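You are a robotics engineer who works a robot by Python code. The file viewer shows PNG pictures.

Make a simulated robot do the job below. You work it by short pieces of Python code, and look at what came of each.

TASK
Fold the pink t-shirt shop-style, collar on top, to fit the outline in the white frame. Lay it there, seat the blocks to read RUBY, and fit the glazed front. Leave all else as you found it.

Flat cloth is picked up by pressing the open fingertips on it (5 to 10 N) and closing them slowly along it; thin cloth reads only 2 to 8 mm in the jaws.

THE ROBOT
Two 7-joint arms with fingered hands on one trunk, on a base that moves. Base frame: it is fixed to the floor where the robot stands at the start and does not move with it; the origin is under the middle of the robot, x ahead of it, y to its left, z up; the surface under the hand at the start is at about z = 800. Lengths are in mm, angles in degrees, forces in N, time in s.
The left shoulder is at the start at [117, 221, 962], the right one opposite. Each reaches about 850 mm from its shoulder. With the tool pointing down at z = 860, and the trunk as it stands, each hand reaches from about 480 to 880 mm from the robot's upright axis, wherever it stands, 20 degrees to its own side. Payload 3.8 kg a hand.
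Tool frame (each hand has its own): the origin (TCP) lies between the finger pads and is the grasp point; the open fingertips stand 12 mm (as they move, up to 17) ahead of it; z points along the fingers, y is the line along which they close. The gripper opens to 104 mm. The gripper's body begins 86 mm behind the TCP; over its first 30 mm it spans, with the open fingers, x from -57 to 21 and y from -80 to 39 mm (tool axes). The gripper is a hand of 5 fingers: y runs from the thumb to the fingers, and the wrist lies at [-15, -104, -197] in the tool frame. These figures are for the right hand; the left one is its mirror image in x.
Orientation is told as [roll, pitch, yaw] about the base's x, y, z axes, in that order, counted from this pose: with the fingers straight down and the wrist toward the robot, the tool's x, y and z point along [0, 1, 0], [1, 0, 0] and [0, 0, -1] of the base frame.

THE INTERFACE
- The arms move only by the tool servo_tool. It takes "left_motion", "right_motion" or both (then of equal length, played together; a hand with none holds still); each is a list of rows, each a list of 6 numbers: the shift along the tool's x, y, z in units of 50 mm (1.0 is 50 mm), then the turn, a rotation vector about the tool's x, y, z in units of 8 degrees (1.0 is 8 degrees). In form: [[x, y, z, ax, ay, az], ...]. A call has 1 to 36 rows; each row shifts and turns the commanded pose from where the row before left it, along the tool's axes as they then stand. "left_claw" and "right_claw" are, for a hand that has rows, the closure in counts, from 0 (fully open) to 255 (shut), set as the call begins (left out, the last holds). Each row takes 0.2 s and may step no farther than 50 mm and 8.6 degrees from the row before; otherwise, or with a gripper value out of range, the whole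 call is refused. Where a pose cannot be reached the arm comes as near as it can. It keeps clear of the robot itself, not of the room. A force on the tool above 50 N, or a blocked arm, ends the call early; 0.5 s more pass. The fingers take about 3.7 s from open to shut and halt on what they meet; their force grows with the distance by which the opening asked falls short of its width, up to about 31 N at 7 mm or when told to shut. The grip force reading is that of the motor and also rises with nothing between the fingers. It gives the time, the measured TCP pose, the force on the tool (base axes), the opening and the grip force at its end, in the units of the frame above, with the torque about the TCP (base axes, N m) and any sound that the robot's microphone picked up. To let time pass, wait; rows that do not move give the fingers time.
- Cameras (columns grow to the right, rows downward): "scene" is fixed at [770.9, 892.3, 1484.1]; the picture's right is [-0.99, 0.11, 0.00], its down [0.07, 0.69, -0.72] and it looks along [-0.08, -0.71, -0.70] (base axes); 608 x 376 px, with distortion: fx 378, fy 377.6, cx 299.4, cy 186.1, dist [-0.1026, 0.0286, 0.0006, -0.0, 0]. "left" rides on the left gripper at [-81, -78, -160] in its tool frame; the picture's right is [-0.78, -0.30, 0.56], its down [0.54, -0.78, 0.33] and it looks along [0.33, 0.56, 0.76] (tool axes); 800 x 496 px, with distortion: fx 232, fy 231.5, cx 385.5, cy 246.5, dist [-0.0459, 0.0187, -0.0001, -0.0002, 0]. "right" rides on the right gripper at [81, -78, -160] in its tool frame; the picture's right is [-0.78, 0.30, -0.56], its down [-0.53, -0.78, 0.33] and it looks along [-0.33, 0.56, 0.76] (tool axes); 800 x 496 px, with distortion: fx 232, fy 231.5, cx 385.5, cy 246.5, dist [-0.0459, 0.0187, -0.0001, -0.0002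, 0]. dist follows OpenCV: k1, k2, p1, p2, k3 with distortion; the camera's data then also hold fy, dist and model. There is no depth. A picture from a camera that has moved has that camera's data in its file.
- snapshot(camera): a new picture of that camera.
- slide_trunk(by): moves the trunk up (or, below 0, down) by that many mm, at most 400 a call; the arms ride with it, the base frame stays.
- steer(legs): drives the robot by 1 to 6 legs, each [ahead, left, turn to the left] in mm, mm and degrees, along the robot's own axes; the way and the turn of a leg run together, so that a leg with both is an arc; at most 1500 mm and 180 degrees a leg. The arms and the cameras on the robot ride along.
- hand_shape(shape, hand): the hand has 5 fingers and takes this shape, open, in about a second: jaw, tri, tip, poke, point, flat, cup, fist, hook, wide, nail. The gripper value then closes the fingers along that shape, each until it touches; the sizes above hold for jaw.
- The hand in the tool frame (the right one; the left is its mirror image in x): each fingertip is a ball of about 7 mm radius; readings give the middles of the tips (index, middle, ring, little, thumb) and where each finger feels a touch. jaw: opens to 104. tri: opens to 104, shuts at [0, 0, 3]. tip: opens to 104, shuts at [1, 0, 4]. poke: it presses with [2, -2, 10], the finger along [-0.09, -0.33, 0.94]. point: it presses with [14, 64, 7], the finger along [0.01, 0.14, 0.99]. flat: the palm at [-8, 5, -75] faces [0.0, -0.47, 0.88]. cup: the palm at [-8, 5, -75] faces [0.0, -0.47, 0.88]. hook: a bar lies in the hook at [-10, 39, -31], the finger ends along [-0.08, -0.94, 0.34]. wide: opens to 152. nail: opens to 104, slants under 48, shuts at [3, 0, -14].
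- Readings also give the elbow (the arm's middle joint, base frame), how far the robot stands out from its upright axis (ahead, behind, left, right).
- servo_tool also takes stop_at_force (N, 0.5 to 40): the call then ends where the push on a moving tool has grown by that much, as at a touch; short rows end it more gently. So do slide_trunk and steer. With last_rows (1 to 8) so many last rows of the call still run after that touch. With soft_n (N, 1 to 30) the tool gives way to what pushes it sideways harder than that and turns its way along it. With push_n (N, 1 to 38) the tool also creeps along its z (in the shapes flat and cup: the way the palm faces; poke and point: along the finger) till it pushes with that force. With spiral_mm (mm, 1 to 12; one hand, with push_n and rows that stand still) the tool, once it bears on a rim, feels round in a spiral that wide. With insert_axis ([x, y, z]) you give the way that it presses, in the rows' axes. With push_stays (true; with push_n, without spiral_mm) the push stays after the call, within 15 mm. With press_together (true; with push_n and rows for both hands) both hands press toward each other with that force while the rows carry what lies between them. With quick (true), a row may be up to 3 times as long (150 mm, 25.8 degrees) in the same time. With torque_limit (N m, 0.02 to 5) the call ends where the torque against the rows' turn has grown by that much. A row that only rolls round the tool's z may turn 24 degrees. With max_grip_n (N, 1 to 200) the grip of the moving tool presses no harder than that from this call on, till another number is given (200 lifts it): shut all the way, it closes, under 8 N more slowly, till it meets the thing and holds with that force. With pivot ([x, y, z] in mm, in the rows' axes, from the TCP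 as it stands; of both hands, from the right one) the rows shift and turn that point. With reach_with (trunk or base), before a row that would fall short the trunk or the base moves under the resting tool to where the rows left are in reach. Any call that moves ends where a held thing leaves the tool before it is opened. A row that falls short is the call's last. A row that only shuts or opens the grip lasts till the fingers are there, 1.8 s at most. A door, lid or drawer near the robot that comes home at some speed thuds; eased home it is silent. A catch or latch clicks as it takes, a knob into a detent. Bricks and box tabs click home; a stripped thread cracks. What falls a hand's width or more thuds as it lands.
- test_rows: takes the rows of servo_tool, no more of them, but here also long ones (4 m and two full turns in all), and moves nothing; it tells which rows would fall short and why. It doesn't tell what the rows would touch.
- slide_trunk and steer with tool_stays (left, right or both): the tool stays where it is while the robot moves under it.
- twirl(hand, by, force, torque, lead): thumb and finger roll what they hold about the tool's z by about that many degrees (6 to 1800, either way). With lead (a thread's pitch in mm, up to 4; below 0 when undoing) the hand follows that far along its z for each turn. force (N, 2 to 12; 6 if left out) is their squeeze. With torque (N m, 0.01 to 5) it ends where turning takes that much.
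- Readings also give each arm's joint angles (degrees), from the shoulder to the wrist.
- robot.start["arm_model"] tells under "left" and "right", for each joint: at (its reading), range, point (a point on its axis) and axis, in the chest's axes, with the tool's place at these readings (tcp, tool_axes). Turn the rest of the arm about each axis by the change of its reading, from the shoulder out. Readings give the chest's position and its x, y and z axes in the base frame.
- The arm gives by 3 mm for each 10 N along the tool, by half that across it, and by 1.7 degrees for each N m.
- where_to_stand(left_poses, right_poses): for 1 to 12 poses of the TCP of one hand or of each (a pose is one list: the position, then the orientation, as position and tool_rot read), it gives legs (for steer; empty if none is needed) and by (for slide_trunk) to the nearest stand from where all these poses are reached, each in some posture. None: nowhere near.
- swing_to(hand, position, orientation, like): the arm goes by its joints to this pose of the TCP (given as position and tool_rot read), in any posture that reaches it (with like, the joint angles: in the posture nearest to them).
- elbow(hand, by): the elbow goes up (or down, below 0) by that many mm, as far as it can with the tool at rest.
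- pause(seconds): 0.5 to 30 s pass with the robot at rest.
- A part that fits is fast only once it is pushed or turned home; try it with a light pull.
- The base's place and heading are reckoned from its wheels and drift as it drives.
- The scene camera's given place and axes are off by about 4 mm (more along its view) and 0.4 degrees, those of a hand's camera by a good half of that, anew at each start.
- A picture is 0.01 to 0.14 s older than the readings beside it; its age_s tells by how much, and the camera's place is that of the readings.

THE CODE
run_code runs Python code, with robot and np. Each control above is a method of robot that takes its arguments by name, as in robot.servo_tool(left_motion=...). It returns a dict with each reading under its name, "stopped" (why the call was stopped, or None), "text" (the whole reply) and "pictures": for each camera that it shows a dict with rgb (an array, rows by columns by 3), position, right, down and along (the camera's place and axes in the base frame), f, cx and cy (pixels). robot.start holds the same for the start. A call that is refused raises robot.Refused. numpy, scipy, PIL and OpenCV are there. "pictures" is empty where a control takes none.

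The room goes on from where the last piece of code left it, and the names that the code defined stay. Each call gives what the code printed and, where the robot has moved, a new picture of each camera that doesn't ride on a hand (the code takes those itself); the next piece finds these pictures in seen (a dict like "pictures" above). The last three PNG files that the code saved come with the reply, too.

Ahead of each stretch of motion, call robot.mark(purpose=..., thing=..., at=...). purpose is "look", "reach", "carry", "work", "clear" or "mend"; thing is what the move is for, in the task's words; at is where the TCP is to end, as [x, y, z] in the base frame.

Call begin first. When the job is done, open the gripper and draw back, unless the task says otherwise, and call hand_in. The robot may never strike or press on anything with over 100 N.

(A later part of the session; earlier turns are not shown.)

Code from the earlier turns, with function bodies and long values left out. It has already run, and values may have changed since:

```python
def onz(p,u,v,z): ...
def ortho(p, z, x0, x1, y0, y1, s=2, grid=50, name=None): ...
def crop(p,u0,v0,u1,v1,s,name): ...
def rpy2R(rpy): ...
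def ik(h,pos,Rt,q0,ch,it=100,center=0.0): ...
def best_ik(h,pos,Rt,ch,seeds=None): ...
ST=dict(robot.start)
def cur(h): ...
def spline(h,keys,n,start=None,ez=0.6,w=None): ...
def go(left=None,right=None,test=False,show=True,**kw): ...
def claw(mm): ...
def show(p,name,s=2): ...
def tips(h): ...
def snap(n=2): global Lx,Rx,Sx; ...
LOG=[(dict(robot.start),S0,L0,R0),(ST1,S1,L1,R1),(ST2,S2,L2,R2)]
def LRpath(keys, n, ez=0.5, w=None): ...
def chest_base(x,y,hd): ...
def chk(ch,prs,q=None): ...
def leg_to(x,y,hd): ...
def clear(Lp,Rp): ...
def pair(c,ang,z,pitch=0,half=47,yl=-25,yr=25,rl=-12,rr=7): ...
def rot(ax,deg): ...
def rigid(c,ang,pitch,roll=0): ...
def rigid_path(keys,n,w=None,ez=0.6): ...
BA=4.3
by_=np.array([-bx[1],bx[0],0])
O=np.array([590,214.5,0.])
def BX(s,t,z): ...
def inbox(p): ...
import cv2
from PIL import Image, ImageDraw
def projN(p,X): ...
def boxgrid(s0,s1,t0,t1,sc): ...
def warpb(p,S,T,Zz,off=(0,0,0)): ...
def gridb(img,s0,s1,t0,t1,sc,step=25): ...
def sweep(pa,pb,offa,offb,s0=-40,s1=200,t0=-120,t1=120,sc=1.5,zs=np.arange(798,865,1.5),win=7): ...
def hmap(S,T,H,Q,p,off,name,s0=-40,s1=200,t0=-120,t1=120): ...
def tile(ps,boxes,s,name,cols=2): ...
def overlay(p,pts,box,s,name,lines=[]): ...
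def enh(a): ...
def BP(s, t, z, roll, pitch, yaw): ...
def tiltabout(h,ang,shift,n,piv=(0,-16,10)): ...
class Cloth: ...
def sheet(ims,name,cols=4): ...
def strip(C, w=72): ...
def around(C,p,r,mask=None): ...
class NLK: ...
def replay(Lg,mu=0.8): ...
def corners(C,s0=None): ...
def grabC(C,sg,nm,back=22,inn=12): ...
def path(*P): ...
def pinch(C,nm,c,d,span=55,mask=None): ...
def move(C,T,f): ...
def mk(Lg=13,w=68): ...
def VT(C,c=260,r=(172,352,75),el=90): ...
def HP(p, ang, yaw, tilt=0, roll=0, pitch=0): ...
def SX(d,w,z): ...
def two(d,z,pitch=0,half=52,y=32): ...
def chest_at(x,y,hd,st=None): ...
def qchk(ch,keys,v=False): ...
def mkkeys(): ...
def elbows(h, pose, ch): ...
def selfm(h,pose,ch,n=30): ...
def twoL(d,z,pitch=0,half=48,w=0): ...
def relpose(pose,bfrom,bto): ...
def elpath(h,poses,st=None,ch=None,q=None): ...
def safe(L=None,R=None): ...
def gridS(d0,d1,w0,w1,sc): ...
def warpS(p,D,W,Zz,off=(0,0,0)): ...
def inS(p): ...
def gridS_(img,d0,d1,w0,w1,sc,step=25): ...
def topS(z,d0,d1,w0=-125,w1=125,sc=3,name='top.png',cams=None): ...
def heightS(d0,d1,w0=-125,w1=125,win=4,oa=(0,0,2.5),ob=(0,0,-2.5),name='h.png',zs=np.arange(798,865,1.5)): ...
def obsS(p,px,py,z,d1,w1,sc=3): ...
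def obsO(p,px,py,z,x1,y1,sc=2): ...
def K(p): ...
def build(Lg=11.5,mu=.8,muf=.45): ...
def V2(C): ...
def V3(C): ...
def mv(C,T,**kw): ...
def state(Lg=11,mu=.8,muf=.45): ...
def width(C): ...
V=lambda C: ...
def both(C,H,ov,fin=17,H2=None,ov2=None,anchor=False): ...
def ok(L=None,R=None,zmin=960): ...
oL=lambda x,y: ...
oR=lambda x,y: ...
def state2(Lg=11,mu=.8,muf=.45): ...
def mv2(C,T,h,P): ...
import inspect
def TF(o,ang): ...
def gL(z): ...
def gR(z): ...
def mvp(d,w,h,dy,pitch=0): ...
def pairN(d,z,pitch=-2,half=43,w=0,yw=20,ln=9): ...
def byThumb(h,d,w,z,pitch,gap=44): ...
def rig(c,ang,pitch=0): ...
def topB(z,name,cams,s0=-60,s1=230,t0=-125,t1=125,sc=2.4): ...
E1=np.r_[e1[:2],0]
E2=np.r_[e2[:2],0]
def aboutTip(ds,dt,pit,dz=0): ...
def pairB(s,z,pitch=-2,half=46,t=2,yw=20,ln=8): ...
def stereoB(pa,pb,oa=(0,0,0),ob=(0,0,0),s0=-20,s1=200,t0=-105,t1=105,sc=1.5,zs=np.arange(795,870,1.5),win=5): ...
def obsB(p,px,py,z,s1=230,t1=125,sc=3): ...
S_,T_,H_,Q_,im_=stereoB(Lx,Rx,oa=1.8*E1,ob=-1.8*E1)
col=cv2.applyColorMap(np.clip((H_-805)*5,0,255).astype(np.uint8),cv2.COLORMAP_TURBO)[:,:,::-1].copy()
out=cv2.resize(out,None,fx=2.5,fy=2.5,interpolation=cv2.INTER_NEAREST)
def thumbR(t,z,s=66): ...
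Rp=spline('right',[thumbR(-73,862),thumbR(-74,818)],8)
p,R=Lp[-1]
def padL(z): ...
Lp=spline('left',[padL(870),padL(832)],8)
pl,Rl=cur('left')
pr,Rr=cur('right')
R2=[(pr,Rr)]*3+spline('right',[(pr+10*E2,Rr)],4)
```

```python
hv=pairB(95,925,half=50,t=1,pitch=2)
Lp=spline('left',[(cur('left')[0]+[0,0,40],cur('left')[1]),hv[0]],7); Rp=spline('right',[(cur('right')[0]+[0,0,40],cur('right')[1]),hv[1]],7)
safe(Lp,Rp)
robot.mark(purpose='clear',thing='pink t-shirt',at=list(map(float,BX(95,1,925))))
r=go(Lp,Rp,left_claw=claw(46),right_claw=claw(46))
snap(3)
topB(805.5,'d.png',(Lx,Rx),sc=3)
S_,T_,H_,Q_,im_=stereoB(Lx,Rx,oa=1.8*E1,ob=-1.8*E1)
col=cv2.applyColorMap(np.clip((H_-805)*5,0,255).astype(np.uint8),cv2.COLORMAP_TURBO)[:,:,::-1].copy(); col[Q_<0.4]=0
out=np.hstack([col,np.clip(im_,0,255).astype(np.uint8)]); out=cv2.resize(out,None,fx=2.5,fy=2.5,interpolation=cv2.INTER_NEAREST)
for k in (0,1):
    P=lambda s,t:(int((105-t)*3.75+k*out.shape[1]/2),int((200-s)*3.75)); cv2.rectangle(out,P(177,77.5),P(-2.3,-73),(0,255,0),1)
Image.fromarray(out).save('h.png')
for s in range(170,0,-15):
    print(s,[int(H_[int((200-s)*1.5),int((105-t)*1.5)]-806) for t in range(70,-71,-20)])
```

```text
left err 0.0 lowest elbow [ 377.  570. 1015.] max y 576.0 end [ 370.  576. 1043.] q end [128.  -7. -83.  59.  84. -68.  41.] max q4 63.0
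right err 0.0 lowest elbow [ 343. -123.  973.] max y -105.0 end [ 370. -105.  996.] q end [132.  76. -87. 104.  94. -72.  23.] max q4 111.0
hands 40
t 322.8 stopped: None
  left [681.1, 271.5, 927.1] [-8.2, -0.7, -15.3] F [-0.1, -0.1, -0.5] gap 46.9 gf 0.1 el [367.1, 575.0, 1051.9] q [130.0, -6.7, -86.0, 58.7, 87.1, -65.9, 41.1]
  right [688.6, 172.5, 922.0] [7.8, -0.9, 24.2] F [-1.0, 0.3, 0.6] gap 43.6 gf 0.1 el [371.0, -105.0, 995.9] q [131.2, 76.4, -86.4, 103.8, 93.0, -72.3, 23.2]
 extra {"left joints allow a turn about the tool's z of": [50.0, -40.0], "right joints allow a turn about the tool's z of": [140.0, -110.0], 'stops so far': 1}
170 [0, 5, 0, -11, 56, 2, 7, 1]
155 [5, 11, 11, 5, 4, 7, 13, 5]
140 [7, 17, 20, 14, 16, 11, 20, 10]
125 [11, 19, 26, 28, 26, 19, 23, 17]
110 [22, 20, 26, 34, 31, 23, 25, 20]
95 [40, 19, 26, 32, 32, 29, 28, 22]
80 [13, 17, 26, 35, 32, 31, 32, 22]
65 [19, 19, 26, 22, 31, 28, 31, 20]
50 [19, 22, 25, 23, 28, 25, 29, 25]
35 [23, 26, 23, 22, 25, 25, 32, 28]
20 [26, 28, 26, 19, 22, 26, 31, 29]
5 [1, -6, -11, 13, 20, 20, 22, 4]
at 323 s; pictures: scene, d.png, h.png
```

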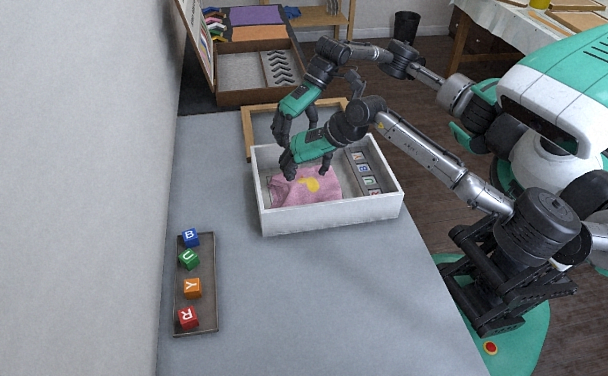

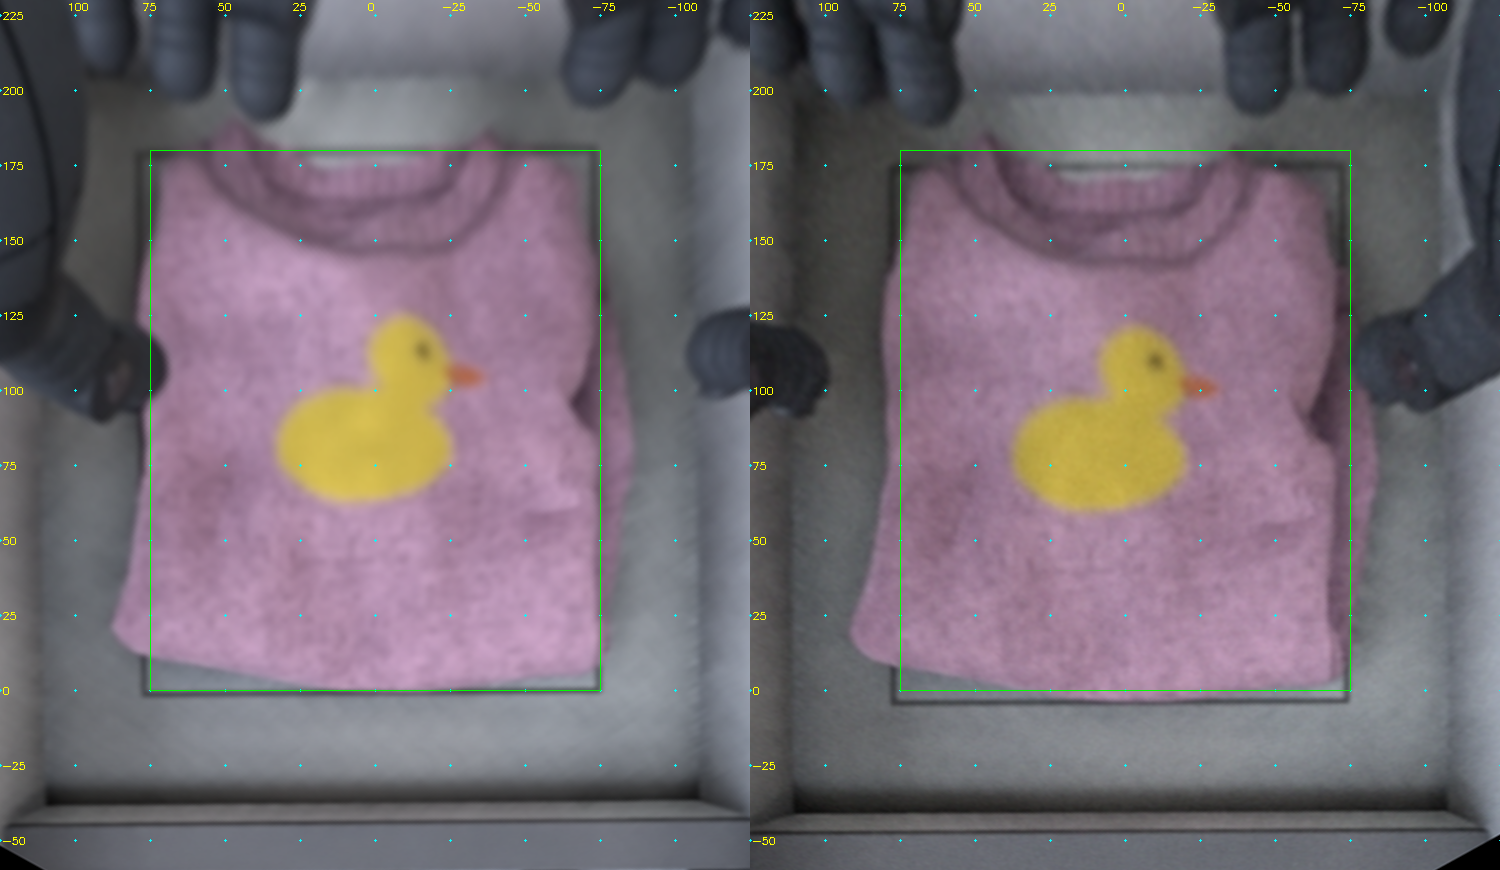

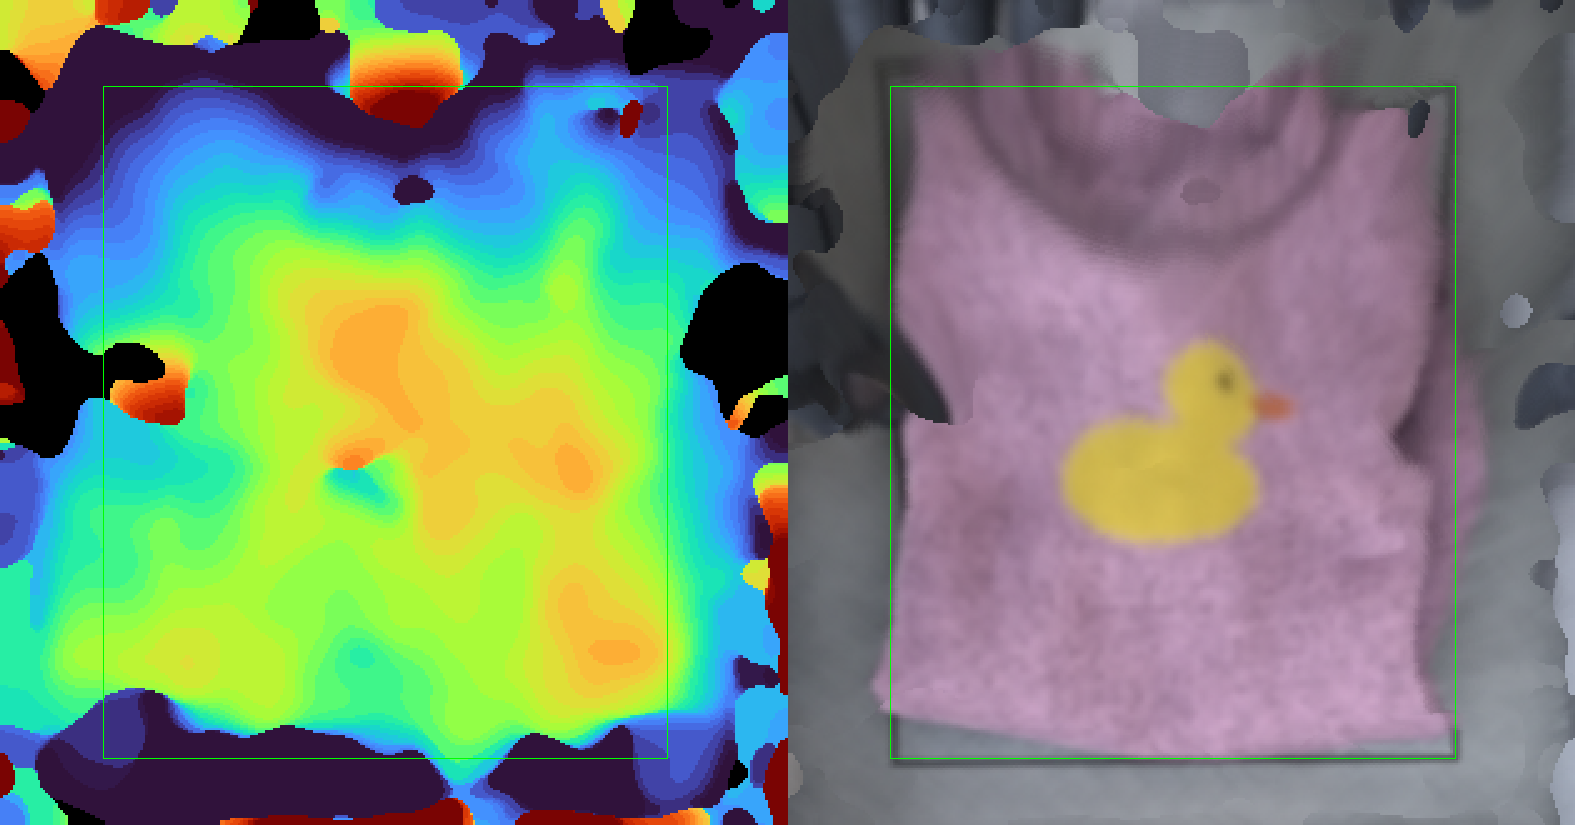

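```python
Lk,Rk=Lx,Rx
topB(846,'d.png',(Lx,Rx),s0=-135,s1=-15,t0=-125,t1=125,sc=3.6)
crop(Sx,160,220,235,345,8,'b.png')
tile([Lx,Rx],[(0,0,800,496)]*2,1.2,'a.png',1)
```

```text
at 323 s; pictures: d.png, b.png, a.png
```

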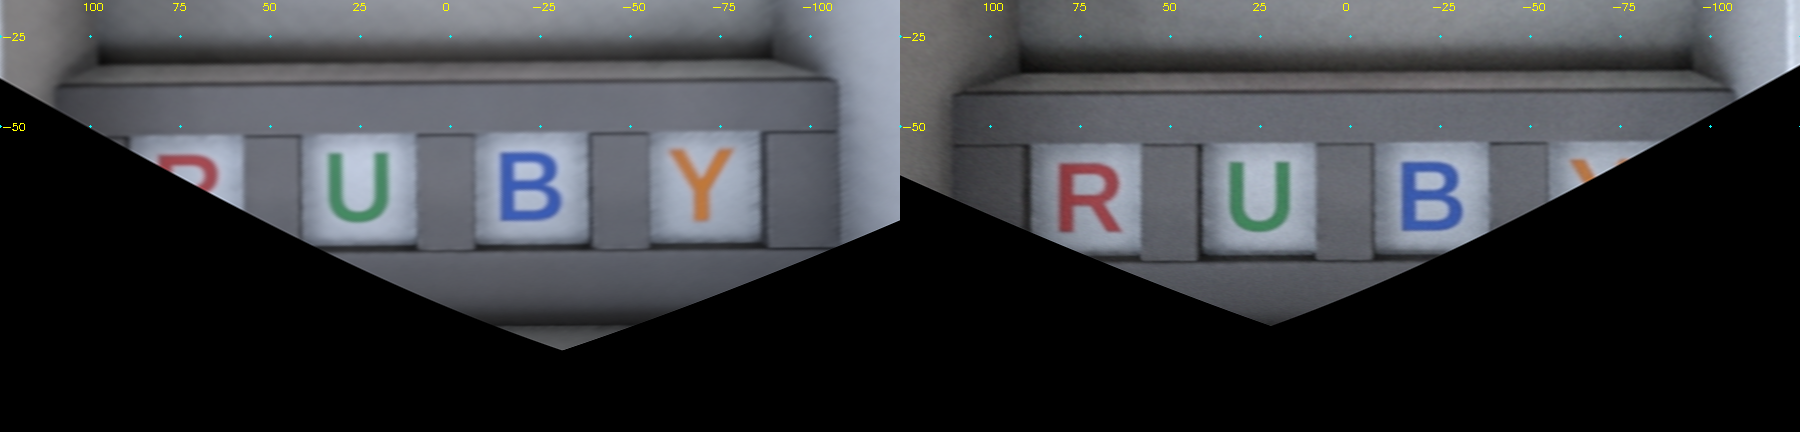

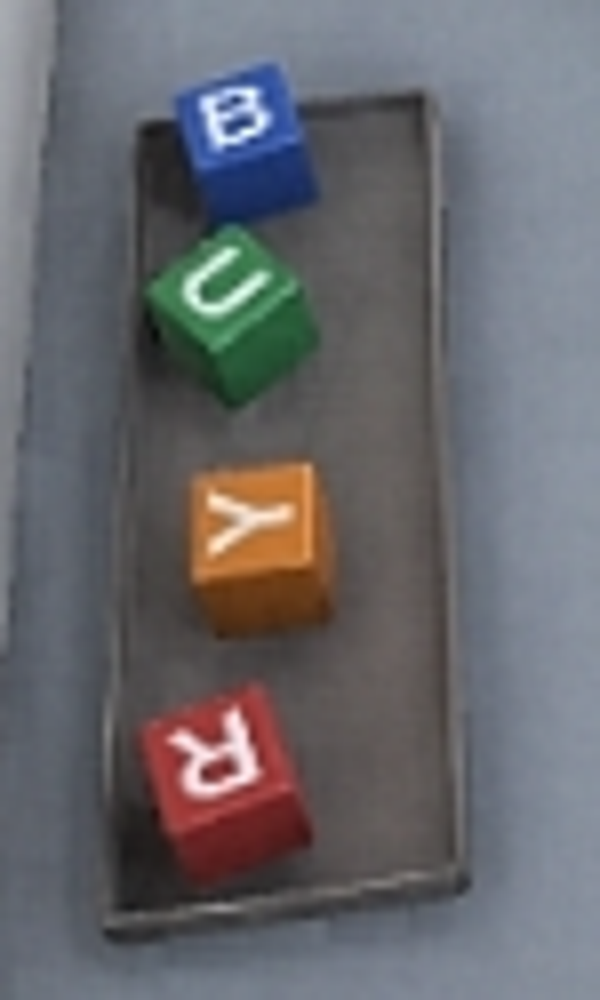

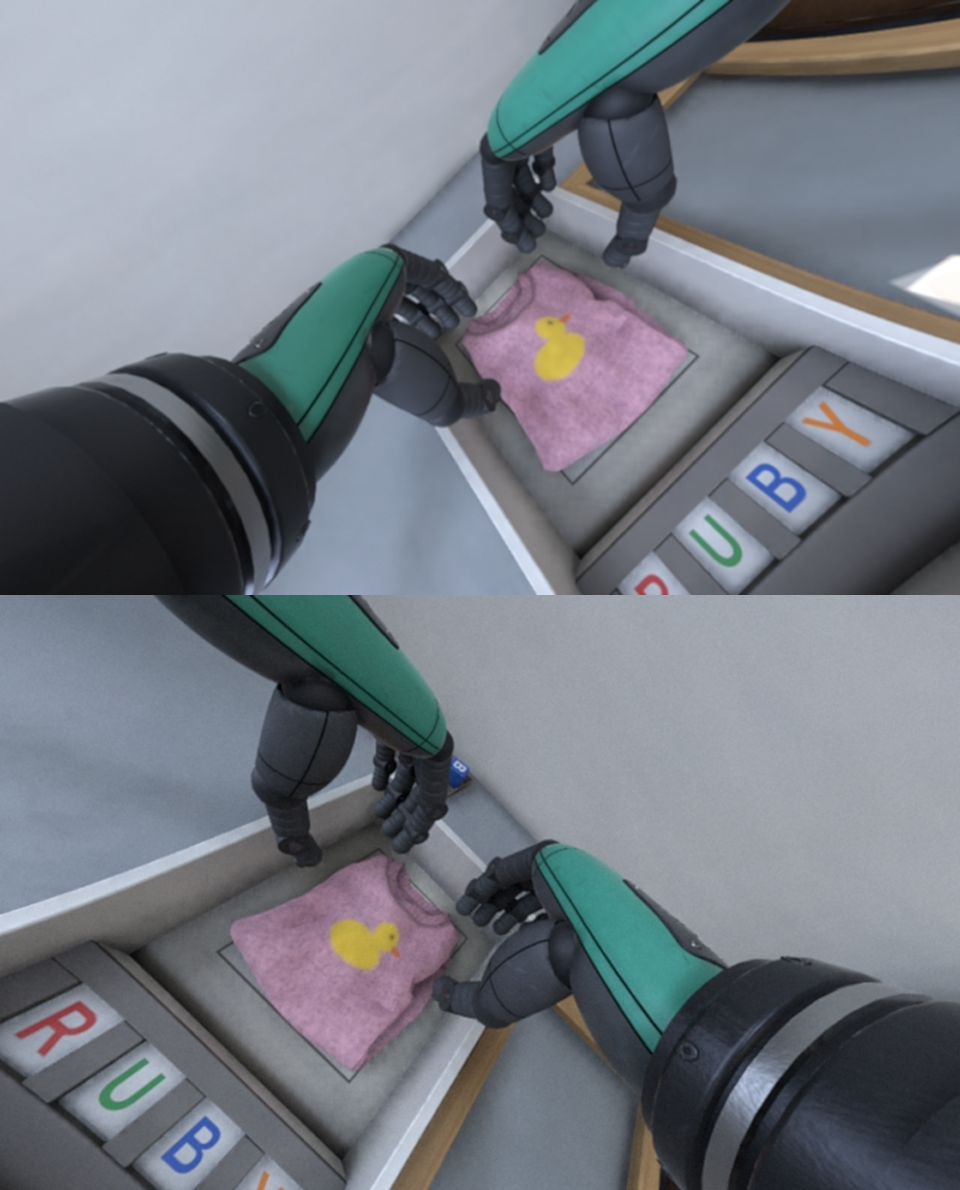

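```python
cs={'B':[(175,92),(280,62),(303,140),(194,168)],'U':[(146,290),(234,225),(302,285),(213,352)],'Y':[(191,468),(311,462),(310,568),(194,582)],'R':[(140,718),(258,680),(297,785),(170,830)]}
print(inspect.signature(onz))
for z in (830,835):
  for k,v in cs.items():
    P=np.array([onz(Sx,160+u/8-0.44,220+w/8-0.44,z) for u,w in v]); d=np.roll(P,-1,0)-P
    ang=np.degrees(np.angle(np.sum(np.exp(4j*np.arctan2(d[:,1],d[:,0]))))/4)
    print(z,k,P.mean(0).round(1),np.linalg.norm(d,axis=1).round(1),ang.round(1))
ims=[]
for i in (8,9,10,13,14,36):
    for j in (2,3):
        p=LOG[i][j]; im=ortho(p,833,880,1040,300,620,1.0,0); ims.append(im)
Image.fromarray(np.vstack([np.hstack(ims[i:i+4]) for i in range(0,12,4)])).save('a.png')
```

```text
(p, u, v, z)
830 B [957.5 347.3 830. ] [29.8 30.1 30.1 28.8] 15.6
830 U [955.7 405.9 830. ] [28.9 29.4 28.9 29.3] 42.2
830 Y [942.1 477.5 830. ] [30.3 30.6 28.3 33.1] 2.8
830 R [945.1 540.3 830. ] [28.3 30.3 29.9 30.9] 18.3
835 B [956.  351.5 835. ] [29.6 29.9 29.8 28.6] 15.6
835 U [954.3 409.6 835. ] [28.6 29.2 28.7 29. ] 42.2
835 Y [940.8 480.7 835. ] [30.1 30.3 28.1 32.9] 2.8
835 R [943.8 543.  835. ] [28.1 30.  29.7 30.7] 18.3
at 323 s; pictures: a.png
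```

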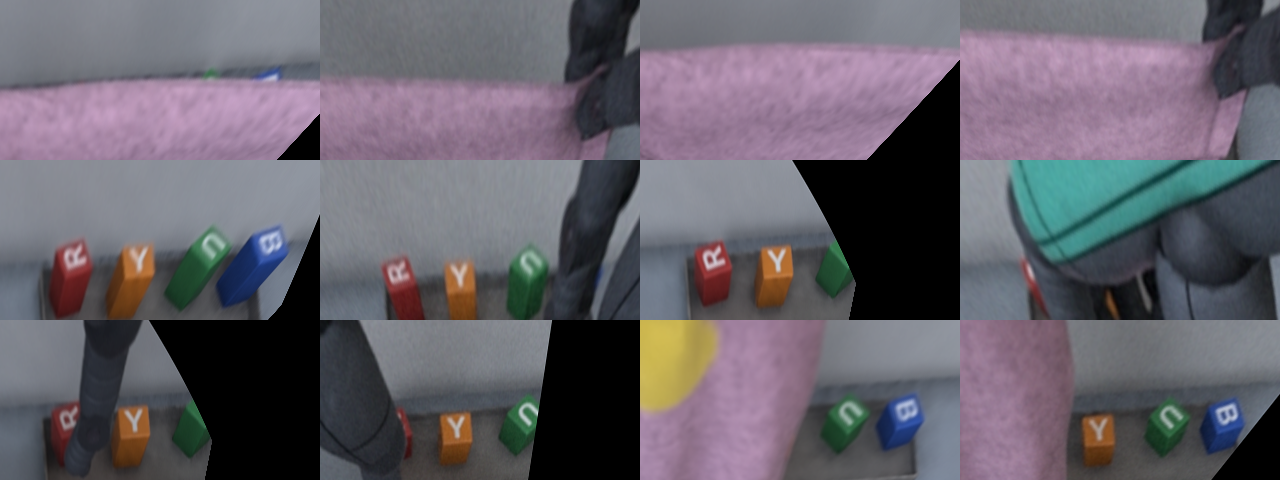

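```python
ortho(Sx,800,880,1060,280,620,4,50,'a.png')
for i in (13,14,36):
    st,S__,L__,R__=LOG[i]; print(i,st['robot x, y, heading'],L__['position'],R__['position'])
Image.fromarray(np.vstack([ortho(LOG[14][3],800,880,1060,280,620,3,50),ortho(LOG[36][3],800,880,1060,280,620,3,50)])).save('b.png')
```

```text
13 [42.5, 316.6, 8.3] [ 633.4  569.5 1081.2] [ 579.1  361.  1093.7]
14 [201.9, 338.0, 25.3] [ 634.3  571.3 1080.5] [ 699.7  534.  1093.3]
36 [82.2, 325.8, 15.8] [ 606.4  567.6 1224. ] [ 617.   513.9 1214.7]
at 323 s; pictures: a.png, b.png
```

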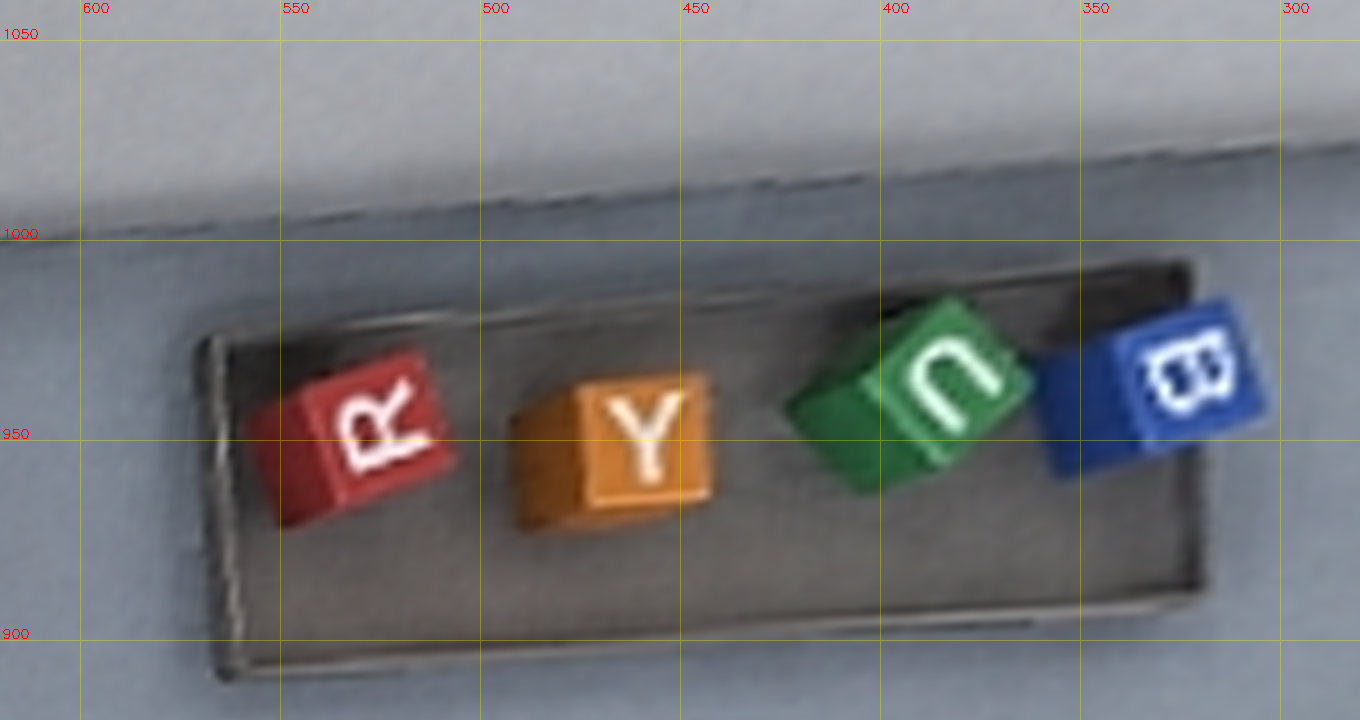

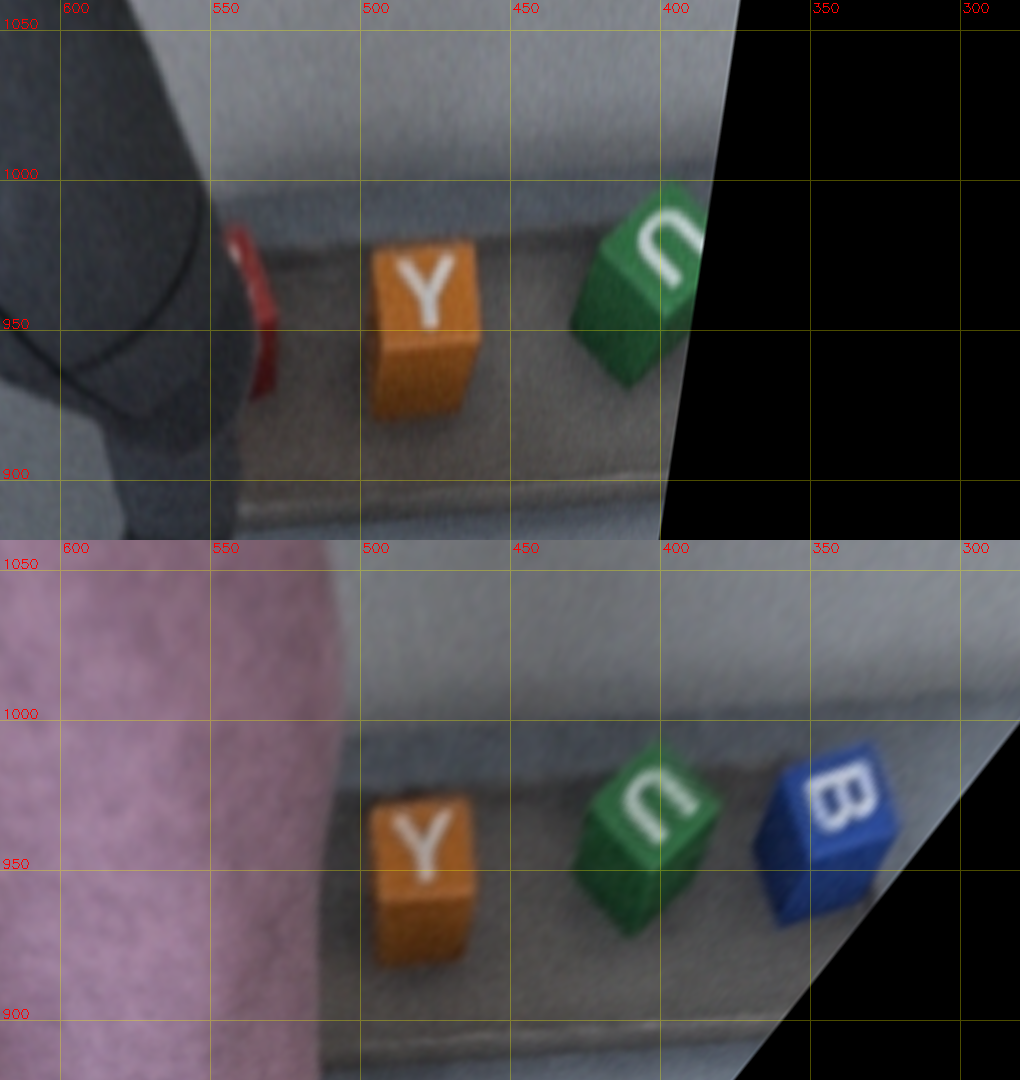

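```python
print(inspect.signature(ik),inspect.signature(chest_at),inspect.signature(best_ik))
BL={'R':(np.array([941,547.]),108.3),'Y':(np.array([938,485.]),2.8),'U':(np.array([951.5,414.]),-137.8),'B':(np.array([953,356.]),-74.4)}
SK={'R':(-69.5,73.3),'U':(-69.5,25.2),'B':(-69.5,-23.0),'Y':(-69.5,-71.2)}
def handpts(h,g,shape='jaw'):
    P=[]
    for i,x in enumerate((6,-11,-28,-43)):
        dz=(0,0,-4,-17)[i]
        ch=np.array([[x,g/2+7,4+dz,7],[x,g/2+14.5,-16+dz*0.7,8],[x*1.05,42+(g-36)*0.28,-36+dz*0.4,9],[x*1.1+2,33,-76,10]])
        for a,b in zip(ch[:-1],ch[1:]): P+= [a+(b-a)*u for u in np.linspace(0,1,6)]
    ch=np.array([[0,-g/2-7,2,7],[0,-g/2-13.5,-20,9],[0,-39-(g-36)*0.3,-48,13],[-5,-45,-85,18]])
    for a,b in zip(ch[:-1],ch[1:]): P+= [a+(b-a)*u for u in np.linspace(0,1,6)]
    P+=[[-40,15,-95,18],[5,15,-95,18],[-35,-20,-120,22],[-15,-104,-197,45],[-15,-60,-150,36],[81,-78,-160,22]]
    P=np.array(P,float)
    if h=='left': P[:,0]*=-1
    return P
def wallclr(h,pose,g):
    P=handpts(h,g); X=pose[0]+P[:,:3]@pose[1].T
    return ((1001-0.0735*(X[:,1]-550)+0)-X[:,0]-P[:,3]).min()
def toB(X): 
    a=np.radians(BA); q=X[:,:2]-O[:2]; return np.c_[q@[np.cos(a),np.sin(a)],q@[-np.sin(a),np.cos(a)],X[:,2]]
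def boxd(Q,lo,hi): return np.linalg.norm(np.maximum(0,np.maximum(np.array(lo)-Q,Q-np.array(hi))),axis=1)
def frameclr(h,pose,g,others=()):
    P=handpts(h,g); Q=toB(pose[0]+P[:,:3]@pose[1].T)
    B=[((-116,-118,800),(-106,120,880)),((-116,109.5,800),(213,119.5,880)),((-116,-117.5,800),(213,-107.5,880))]
    for o in others: B.append(((SK[o][0]-15,SK[o][1]-15,843),(SK[o][0]+15,SK[o][1]+15,873)))
    return min((boxd(Q,*b)-P[:,3]).min() for b in B)
def grasp(h,name,k,tilt,lean=0,depth=10,ztop=(834,873)):
    sg=1 if h=='right' else -1; out=[]
    for c,yaw,zt in ((BL[name][0],BL[name][1],ztop[0]),(BX(*SK[name],0)[:2],BA,ztop[1])):
        R=rpy2R([0,0,yaw+k])@rot([1,0,0],tilt)@rot([0,1,0],lean)
        out.append((np.r_[c,zt-depth]-R@np.array([-2.0*sg,0,3.3]),R))
    return out
for name in 'RUBY':
    for h in ('left','right'):
        for k in (-90,0,90,180):
            yw=(BL[name][1]+k+180)%360-180
            if abs(yw)>125 or k==180: continue
            print(name,h,k,'pick yaw %.0f'%yw,[(t,int(wallclr(h,grasp(h,name,k,t)[0],40)),round(frameclr(h,grasp(h,name,k,t)[1],34),1)) for t in (-14,-7,0,7,14)])
```

```text
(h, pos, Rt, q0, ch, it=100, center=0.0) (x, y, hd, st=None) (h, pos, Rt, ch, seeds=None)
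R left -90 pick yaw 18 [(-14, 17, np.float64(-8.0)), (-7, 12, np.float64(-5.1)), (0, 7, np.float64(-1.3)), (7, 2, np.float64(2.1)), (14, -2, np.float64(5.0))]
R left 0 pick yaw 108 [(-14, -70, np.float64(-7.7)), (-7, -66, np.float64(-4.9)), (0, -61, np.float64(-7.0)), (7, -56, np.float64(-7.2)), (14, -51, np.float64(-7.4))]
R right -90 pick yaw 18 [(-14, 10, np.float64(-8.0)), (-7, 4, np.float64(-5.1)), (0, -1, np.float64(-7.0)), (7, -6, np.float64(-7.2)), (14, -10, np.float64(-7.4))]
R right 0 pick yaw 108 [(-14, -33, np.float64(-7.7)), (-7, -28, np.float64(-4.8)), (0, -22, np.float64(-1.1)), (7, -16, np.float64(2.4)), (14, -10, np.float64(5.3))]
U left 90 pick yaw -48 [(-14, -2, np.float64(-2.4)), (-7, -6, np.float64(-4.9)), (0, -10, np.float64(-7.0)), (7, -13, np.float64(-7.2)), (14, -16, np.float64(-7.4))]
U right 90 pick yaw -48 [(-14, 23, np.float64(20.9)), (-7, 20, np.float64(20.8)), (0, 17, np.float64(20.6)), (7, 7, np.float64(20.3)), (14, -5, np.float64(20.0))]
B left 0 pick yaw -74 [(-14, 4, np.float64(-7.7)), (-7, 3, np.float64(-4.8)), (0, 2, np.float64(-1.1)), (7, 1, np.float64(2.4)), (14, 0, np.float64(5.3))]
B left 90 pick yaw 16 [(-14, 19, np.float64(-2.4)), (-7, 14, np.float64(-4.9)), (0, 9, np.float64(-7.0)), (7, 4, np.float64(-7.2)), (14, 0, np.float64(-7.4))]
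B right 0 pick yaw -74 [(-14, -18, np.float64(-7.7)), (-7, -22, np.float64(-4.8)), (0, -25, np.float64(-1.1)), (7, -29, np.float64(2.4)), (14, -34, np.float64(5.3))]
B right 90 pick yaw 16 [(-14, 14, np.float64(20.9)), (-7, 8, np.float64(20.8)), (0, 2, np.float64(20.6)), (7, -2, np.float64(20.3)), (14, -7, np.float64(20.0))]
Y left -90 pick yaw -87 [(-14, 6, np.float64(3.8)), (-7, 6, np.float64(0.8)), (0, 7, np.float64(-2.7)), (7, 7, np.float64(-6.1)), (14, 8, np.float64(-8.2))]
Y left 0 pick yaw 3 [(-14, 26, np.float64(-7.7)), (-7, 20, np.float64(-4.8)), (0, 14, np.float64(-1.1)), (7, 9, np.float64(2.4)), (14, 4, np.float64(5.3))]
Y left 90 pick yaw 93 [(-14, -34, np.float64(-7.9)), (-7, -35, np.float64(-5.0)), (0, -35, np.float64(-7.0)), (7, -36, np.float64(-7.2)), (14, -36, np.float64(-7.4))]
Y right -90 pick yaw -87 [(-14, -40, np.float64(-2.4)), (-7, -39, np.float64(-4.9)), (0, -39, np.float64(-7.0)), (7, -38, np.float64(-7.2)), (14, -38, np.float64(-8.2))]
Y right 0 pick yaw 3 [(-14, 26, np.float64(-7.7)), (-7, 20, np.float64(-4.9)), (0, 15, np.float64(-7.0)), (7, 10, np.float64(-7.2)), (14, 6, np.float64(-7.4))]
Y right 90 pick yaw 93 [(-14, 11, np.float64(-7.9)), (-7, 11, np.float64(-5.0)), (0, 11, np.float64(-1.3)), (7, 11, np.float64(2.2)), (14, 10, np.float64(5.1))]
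at 323 s; pictures: none, as the robot has not moved
```

```python
import time,itertools
AM=robot.start['arm_model']
def mkS(h,ch): pass
cand=[]
for name in 'RUBY':
    for h in ('left','right'):
        for k in (-90,0,90):
            yw=(BL[name][1]+k+180)%360-180
            if abs(yw)>125: continue
            best=None
            for t in (-14,-10,-6,0,6,10,14):
                for ln in (-20,-12,-6,0,6,12,20):
                    g=grasp(h,name,k,t,ln); a=wallclr(h,g[0],40); b=frameclr(h,g[1],34)
                    sc_=min(a-3,8)+min(b,4)*2.5-0.12*abs(t)-0.1*abs(ln)-(0 if min(a-3,b)>0 else 10)
                    if best is None or sc_>best[0]: best=(sc_,t,ln,a,b)
            print(name,h,k,np.round(best,1))
            if best[0]>5: cand.append((name,h,k,best[1],best[2]))
ch=chest_at(200,335,10); print(ch)
t0=time.time(); print(ik('left',*grasp('left','Y',0,10)[0],np.array(ST['left_joint angles']),ch)); print(time.time()-t0)
```

```text
R left -90 [  6.3  10.  -20.    4.6   3.2]
R left 0 [-29.7  14.  -20.    8.9  -8.8]
R right -90 [-16.    6.  -20.   -2.4   0.8]
R right 0 [ 15.1  14.  -12.   25.4   4.9]
U left 90 [ 14.7 -10.   20.   10.9   6.2]
U right 90 [18.   0.   0.  17.3 20.6]
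B left 0 [14.4 14.  12.  10.3  4.9]
B left 90 [ 15.6 -10.   12.   14.6   4.3]
B right 0 [14.3 14.  20.  24.8  5.2]
B right 90 [ 16.6 -10.    0.   10.8  20.9]
Y left -90 [ 14.6 -14.    6.   21.3   3.6]
Y left 0 [ 12.2  10.  -12.    8.7   3.6]
Y left 90 [-22.5   0.  -20.   25.5  -7.4]
Y right -90 [-22.5   0.   20.   21.7  -7.4]
Y right 0 [  7.4   6.  -20.   10.3   1.1]
Y right 90 [16.1 14.   0.  10.7  5.1]
(array([279.1624219 , 349.81083923, 977.2       ]), array([[ 0.91155375, -0.17343797,  0.37274873],
       [ 0.16055858,  0.98489556,  0.06550256],
       [-0.3785    ,  0.0001    ,  0.9256    ]]))
(array([120.79040697,   3.81868415, -92.18236315,  40.22425077,  83.22811026, -72.00363115,  30.88715203]), np.float64(6.90583492780138e-07), np.float64(1.0111051990166136e-07), array([ 564.55703124,  614.26362312, 1004.87799935]))
0.0035445690155029297
at 323 s; pictures: none, as the robot has not moved
```

```python
RNG={h:np.array(AM[h]['range']) for h in ('left','right')}
def evalpose(h,pose,ch,hd,bx,by):
    sg=1 if h=='left' else -1
    q=np.array([110,45,-70,95,95,-70,0.]) if h=='left' else np.array([130,45,-90,105,90,-65,30.])
    a=np.radians(hd); p0=np.array([bx+600*np.cos(a)-sg*150*np.sin(a),by+600*np.sin(a)+sg*150*np.cos(a),930]); R0=rpy2R([0,0,hd-sg*30])
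    q,e,_,el=ik(h,p0,R0,q,ch)
    for p,R in spline(h,[pose],5,start=(p0,R0),ez=0): q,e,er,el=ik(h,p,R,q,ch,it=40)
    if e>1.5: return -e,q,el
    m=min((q-RNG[h][:,0]).min(),(RNG[h][:,1]-q).min(),q[3]-18)
    Q=toB(el[None])[0]
    zc=950 if (Q[0]>-190 and abs(Q[1])<190) else (880 if el[0]>380 else 700)
    m=min(m,(el[2]-zc)/2,(885-el[1])/2)
    return m,q,el
res={}
t0=time.time()
for bx in (150,180,205):
  for by in (250,300,345,400):
    for hd in (-10,0,10,20,30):
        ch=chest_at(bx,by,hd); row={}
        for c in cand:
            g=grasp(c[1],c[0],c[2],c[3],c[4])
            m=evalpose(c[1],g[0],ch,hd,bx,by)[0]
            if m>0: m=min(m,evalpose(c[1],g[1],ch,hd,bx,by)[0])
            row[c]=m
        res[(bx,by,hd)]=row
    if time.time()-t0>100: break
print(time.time()-t0)
sc2={s:min(max(m for c,m in row.items() if c[0]==n) for n in 'RUBY') for s,row in res.items()}
for s in sorted(sc2,key=lambda s:-sc2[s])[:10]:
    print(s,round(sc2[s],1),[(c[0],c[1][0],c[2],int(m)) for c,m in res[s].items() if m>3])
```

```text
38.94536542892456
(150, 300, 10) -37.6 []
(205, 300, 10) -51.2 []
(205, 400, 0) -55.7 []
(180, 300, 10) -56.4 []
(205, 250, 20) -56.9 []
(180, 345, 10) -58.7 []
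(150, 345, 10) -62.2 []
(180, 400, 0) -64.8 []
(180, 250, 20) -73.3 []
(150, 400, 10) -76.7 []
at 323 s; pictures: none, as the robot has not moved
```

```python
bx,by,hd=200,335,10; ch=chest_at(bx,by,hd)
for c in cand:
    g=grasp(c[1],c[0],c[2],c[3],c[4])
    for gg in g:
        m,q,el=evalpose(c[1],gg,ch,hd,bx,by); print(c,round(m,1),q.round(),el.round())
```

```text
('R', 'left', -90, 10, -20) 38.1 [112.  22. -78.  56.  77. -68.  51.] [540. 704. 969.]
('R', 'left', -90, 10, -20) -19637.5 [ 169.  -22.   21.   41. -163.  -35. -171.] [ 420.  498. 1207.]
('R', 'right', 0, 14, -12) -36.7 [119. -15. -86.  12. 107. -75. -78.] [605. 286. 996.]
('R', 'right', 0, 14, -12) -18738.8 [149. 146. -90.  24. 127. -21. -97.] [209. -78. 827.]
('U', 'left', 90, -10, 20) 35.8 [109.  15. -79.  67.  69. -50.  -7.] [554. 669. 952.]
('U', 'left', 90, -10, 20) -19465.2 [ 169.  -22.    9.   78. -163.   22. -171.] [ 418.  492. 1206.]
('U', 'right', 90, 0, 0) -7.1 [ 120.  -18. -103.   11.   70.  -91.   85.] [597. 300. 992.]
('U', 'right', 90, 0, 0) -18584.2 [ 123.  141.   23.   26.   14.  -19. -168.] [153. -75. 944.]
('B', 'left', 0, 14, 12) -32.3 [120. -22. -88.   3. 107. -73. -67.] [554. 484. 997.]
('B', 'left', 0, 14, 12) -19744.5 [ 169.  -22.   28.   43. -163.  -29. -171.] [ 421.  501. 1207.]
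('B', 'left', 90, -10, 12) -23.4 [117. -22. -90.  25.  48. -75.  56.] [556. 484. 983.]
('B', 'left', 90, -10, 12) -19687.4 [ 169.  -22.   27.   61. -163.   25. -166.] [ 421.  501. 1207.]
('B', 'right', 0, 14, 20) 24.3 [ 126.   14. -103.   59.   77.  -91.  137.] [ 640.  144. 1026.]
('B', 'right', 0, 14, 20) -18787.8 [ 148.  145.  -90.   20.  122.  -24. -112.] [208. -82. 833.]
('B', 'right', 90, -10, 0) 27.9 [123.  35. -98.  84.  62. -57.  55.] [ 627.   42. 1006.]
('B', 'right', 90, -10, 0) -18814.0 [ 149.  137.  -80.    7.  110.  -40. -157.] [ 236. -106.  850.]
('Y', 'left', -90, -14, 6) -17.5 [111.   2. -63.  15. 113. -84. -87.] [568. 610. 972.]
('Y', 'left', -90, -14, 6) -19829.0 [ 169.  -22.   -5.   27. -108. -114. -171.] [ 418.  485. 1204.]
('Y', 'left', 0, 10, -12) 27.7 [115.  10. -79.  46.  79. -71.  33.] [561. 647. 980.]
('Y', 'left', 0, 10, -12) -19780.9 [ 169.  -22.   29.   43. -163.  -28. -171.] [ 421.  501. 1207.]
('Y', 'right', 0, 6, -20) -14.5 [119. -22. -89.  11.  58. -81.  34.] [584. 318. 992.]
('Y', 'right', 0, 6, -20) -18836.1 [150. 146. -90.  24. 127. -21. -95.] [210. -78. 825.]
('Y', 'right', 90, 14, 0) -33.3 [119.  -9. -83.  12. 105. -82. -61.] [617. 263. 998.]
('Y', 'right', 90, 14, 0) -18647.0 [ 121.  143.  -49.   10.  101.  -13. -168.] [170. -90. 947.]
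at 323 s; pictures: none, as the robot has not moved
```

```python
print(grasp('left','R',-90,10,-20), BX(0,0,0), O, BA, SK)
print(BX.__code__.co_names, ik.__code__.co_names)
```

```text
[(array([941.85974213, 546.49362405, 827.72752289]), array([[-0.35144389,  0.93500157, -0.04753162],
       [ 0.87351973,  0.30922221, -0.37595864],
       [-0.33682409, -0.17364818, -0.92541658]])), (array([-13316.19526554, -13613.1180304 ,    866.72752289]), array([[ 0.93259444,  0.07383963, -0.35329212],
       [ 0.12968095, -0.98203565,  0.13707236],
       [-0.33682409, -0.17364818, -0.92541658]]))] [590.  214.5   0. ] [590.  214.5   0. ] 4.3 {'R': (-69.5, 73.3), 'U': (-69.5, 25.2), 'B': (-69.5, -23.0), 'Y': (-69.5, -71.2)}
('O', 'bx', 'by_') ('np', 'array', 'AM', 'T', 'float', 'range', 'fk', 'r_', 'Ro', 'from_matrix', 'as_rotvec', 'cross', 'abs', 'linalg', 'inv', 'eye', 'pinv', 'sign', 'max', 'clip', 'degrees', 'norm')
at 323 s; pictures: none, as the robot has not moved
```

```python
bx=np.array([np.cos(np.radians(BA)),np.sin(np.radians(BA)),0]); print(by_,BX(100,50,800),inbox(BX(100,50,800)))
def search(xs,ys,hs,cand):
    res={}
    for X_ in xs:
      for Y_ in ys:
        for H__ in hs:
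            ch=chest_at(X_,Y_,H__); row={}
            for c in cand:
                g=grasp(c[1],c[0],c[2],c[3],c[4])
                m=evalpose(c[1],g[0],ch,H__,X_,Y_)[0]
                if m>0: m=min(m,evalpose(c[1],g[1],ch,H__,X_,Y_)[0])
                row[c]=m
            res[(X_,Y_,H__)]=row
    sc2={s:min(max(m for c,m in row.items() if c[0]==n) for n in 'RUBY') for s,row in res.items()}
    for s in sorted(sc2,key=lambda s:-sc2[s])[:12]:
        print(s,round(sc2[s],1),[(c[0],c[1][0],c[2],int(m)) for c,m in res[s].items() if m>0])
    return res
res=search((150,180,205),(200,250,300,345,400),(-10,0,10,20,30),cand)
```

```text
[-0.07497873  0.99718513  0.        ] [685.96957701 271.85712936 800.        ] [100.  50. 800.]
(150, 200, -10) 5.6 [('R', 'l', -90, 11), ('U', 'l', 90, 5), ('B', 'l', 0, 14), ('B', 'l', 90, 3), ('Y', 'l', 0, 6)]
(180, 200, 0) 5.4 [('R', 'l', -90, 13), ('U', 'l', 90, 5), ('B', 'l', 0, 5), ('B', 'l', 90, 4), ('B', 'r', 90, 1), ('Y', 'l', 0, 10)]
(205, 200, 0) 5.2 [('R', 'l', -90, 8), ('U', 'l', 90, 5), ('B', 'l', 0, 16), ('B', 'l', 90, 1), ('Y', 'l', 0, 8)]
(205, 250, 0) 5.2 [('R', 'l', -90, 11), ('U', 'l', 90, 5), ('B', 'l', 0, 17), ('B', 'l', 90, 2), ('Y', 'l', 0, 17)]
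(150, 250, -10) 5.0 [('R', 'l', -90, 13), ('U', 'l', 90, 4), ('B', 'l', 0, 12), ('B', 'l', 90, 5), ('Y', 'l', 0, 14)]
(180, 250, -10) 4.2 [('R', 'l', -90, 8), ('U', 'l', 90, 4), ('B', 'l', 0, 16), ('B', 'l', 90, 1), ('Y', 'l', 0, 11)]
(150, 200, 0) 4.1 [('R', 'l', -90, 15), ('U', 'l', 90, 4), ('B', 'l', 90, 4), ('Y', 'l', 0, 12)]
(180, 300, -10) 4.0 [('R', 'l', -90, 12), ('U', 'l', 90, 4), ('B', 'l', 0, 16), ('B', 'l', 90, 2), ('B', 'r', 90, 2), ('Y', 'l', -90, 6), ('Y', 'l', 0, 21)]
(180, 200, -10) 2.9 [('R', 'l', -90, 5), ('U', 'l', 90, 2), ('B', 'l', 0, 11), ('B', 'l', 90, 1), ('Y', 'l', 0, 3)]
(150, 300, -10) 2.8 [('R', 'l', -90, 17), ('U', 'l', 90, 2), ('B', 'l', 0, 3), ('B', 'l', 90, 1), ('Y', 'l', 0, 23)]
(180, 250, 0) 2.4 [('R', 'l', -90, 16), ('U', 'l', 90, 3), ('B', 'l', 90, 2), ('B', 'r', 90, 2), ('Y', 'l', 0, 19)]
(205, 200, 10) 2.3 [('R', 'l', -90, 17), ('U', 'l', 90, 4), ('B', 'l', 90, 2), ('Y', 'l', 0, 15)]
at 323 s; pictures: none, as the robot has not moved
```

```python
C2=[('B','right',90,-8,0),('U','right',90,0,0),('Y','left',0,7,-8),('R','left',-90,7,-12),('R','right',0,7,-15),('B','left',0,7,12)]
for c in C2:
    g=grasp(c[1],c[0],c[2],c[3],c[4]); print(c,round(wallclr(c[1],g[0],39),1),round(frameclr(c[1],g[1],34,[o for o in 'RUBY' if o!=c[0]]),1))
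def search2(xs,ys,hs,idx):
    out=[]
    for X_ in xs:
      for Y_ in ys:
        for H__ in hs:
            ch=chest_at(X_,Y_,H__); ms=[]
            for c in C2:
                g=grasp(c[1],c[0],c[2],c[3],c[4]); ms.append(evalpose(c[1],g[idx],ch,H__,X_,Y_)[0])
            out.append((min(ms[:4]),(X_,Y_,H__),np.round(ms)))
    for o in sorted(out,key=lambda o:-o[0])[:10]: print(round(o[0]),o[1],o[2])
    return out
print('pick'); oP=search2((170,200),(250,300,350,400,450),(-10,0,10,20),0)
print('place'); oQ=search2((20,60,100,140),(150,210,270,330),(-10,0,10),1)
```

```text
('B', 'right', 90, -8, 0) 9.3 -4.6
('U', 'right', 90, 0, 0) 17.5 -2.8
('Y', 'left', 0, 7, -8) 10.1 2.4
('R', 'left', -90, 7, -12) 5.1 -6.1
('R', 'right', 0, 7, -15) 26.0 1.9
('B', 'left', 0, 7, 12) 11.5 2.1
pick
23 (200, 400, 10) [ 26.  23.  25.  35.  -7. -49.]
16 (200, 450, 10) [ 24.  23.  16.  28.  11. -51.]
14 (200, 450, 0) [ 27.  14.  40.  39. -44. -12.]
9 (200, 350, 10) [ 28.   9.  32.  38. -42. -19.]
-2 (200, 300, 20) [ 46.  20.  -2.   8. -10. -45.]
-5 (200, 350, 20) [ 24.  20.  -5.   8.  13. -58.]
-6 (200, 250, 20) [ 46.  -6.  -2.  -0. -28. -38.]
-7 (170, 400, 10) [ 26.   7.  -7.  18. -25. -73.]
-9 (170, 450, 10) [  24.   25.   -9.   11.  -13. -125.]
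-10 (200, 400, 0) [ 28. -10.  42.  40. -40.  -6.]
place
28 (20, 210, 10) [29. 32. 28. 29. 21. 23.]
28 (20, 270, 0) [37. 38. 28. 32. 23. 21.]
28 (20, 210, 0) [38. 42. 28. 30. 23. 20.]
27 (20, 150, 0) [42. 48. 28. 27. 17. 20.]
27 (20, 150, 10) [32. 37. 30. 27. 21. 23.]
26 (60, 270, 0) [27. 29. 26. 34. 22. 20.]
26 (60, 210, 0) [29. 33. 26. 32. 22. 19.]
26 (20, 330, -10) [38. 40. 26. 35. 26. 19.]
25 (20, 270, -10) [40. 43. 25. 33. 26. 19.]
25 (20, 210, -10) [43. 42. 25. 31. 15. 18.]
at 323 s; pictures: none, as the robot has not moved
```

```python
show(LOG[14][1],'a.png',2.2); print(LOG[14][0]['stands out'],LOG[14][0]['chest position'])
tile([LOG[14][2],LOG[52][2]],[(0,0,800,496)]*2,1.3,'b.png',1)
for dp in (7,10):
  for t in (-4,0,4):
    g=grasp('right','U',90,t,0,depth=dp); print(dp,t,round(frameclr('right',g[1],30,['R']),1),round(frameclr('right',g[1],30,['B']),1))
```

```text
[720.0, 370.0, 470.0, 410.0] [273.2, 371.0, 976.6]
7 -4 1.5 0.3
7 0 0.3 1.3
7 4 -1.2 2.7
10 -4 0.5 -1.3
10 0 -0.9 0.4
10 4 -2.5 1.7
at 323 s; pictures: a.png, b.png
```

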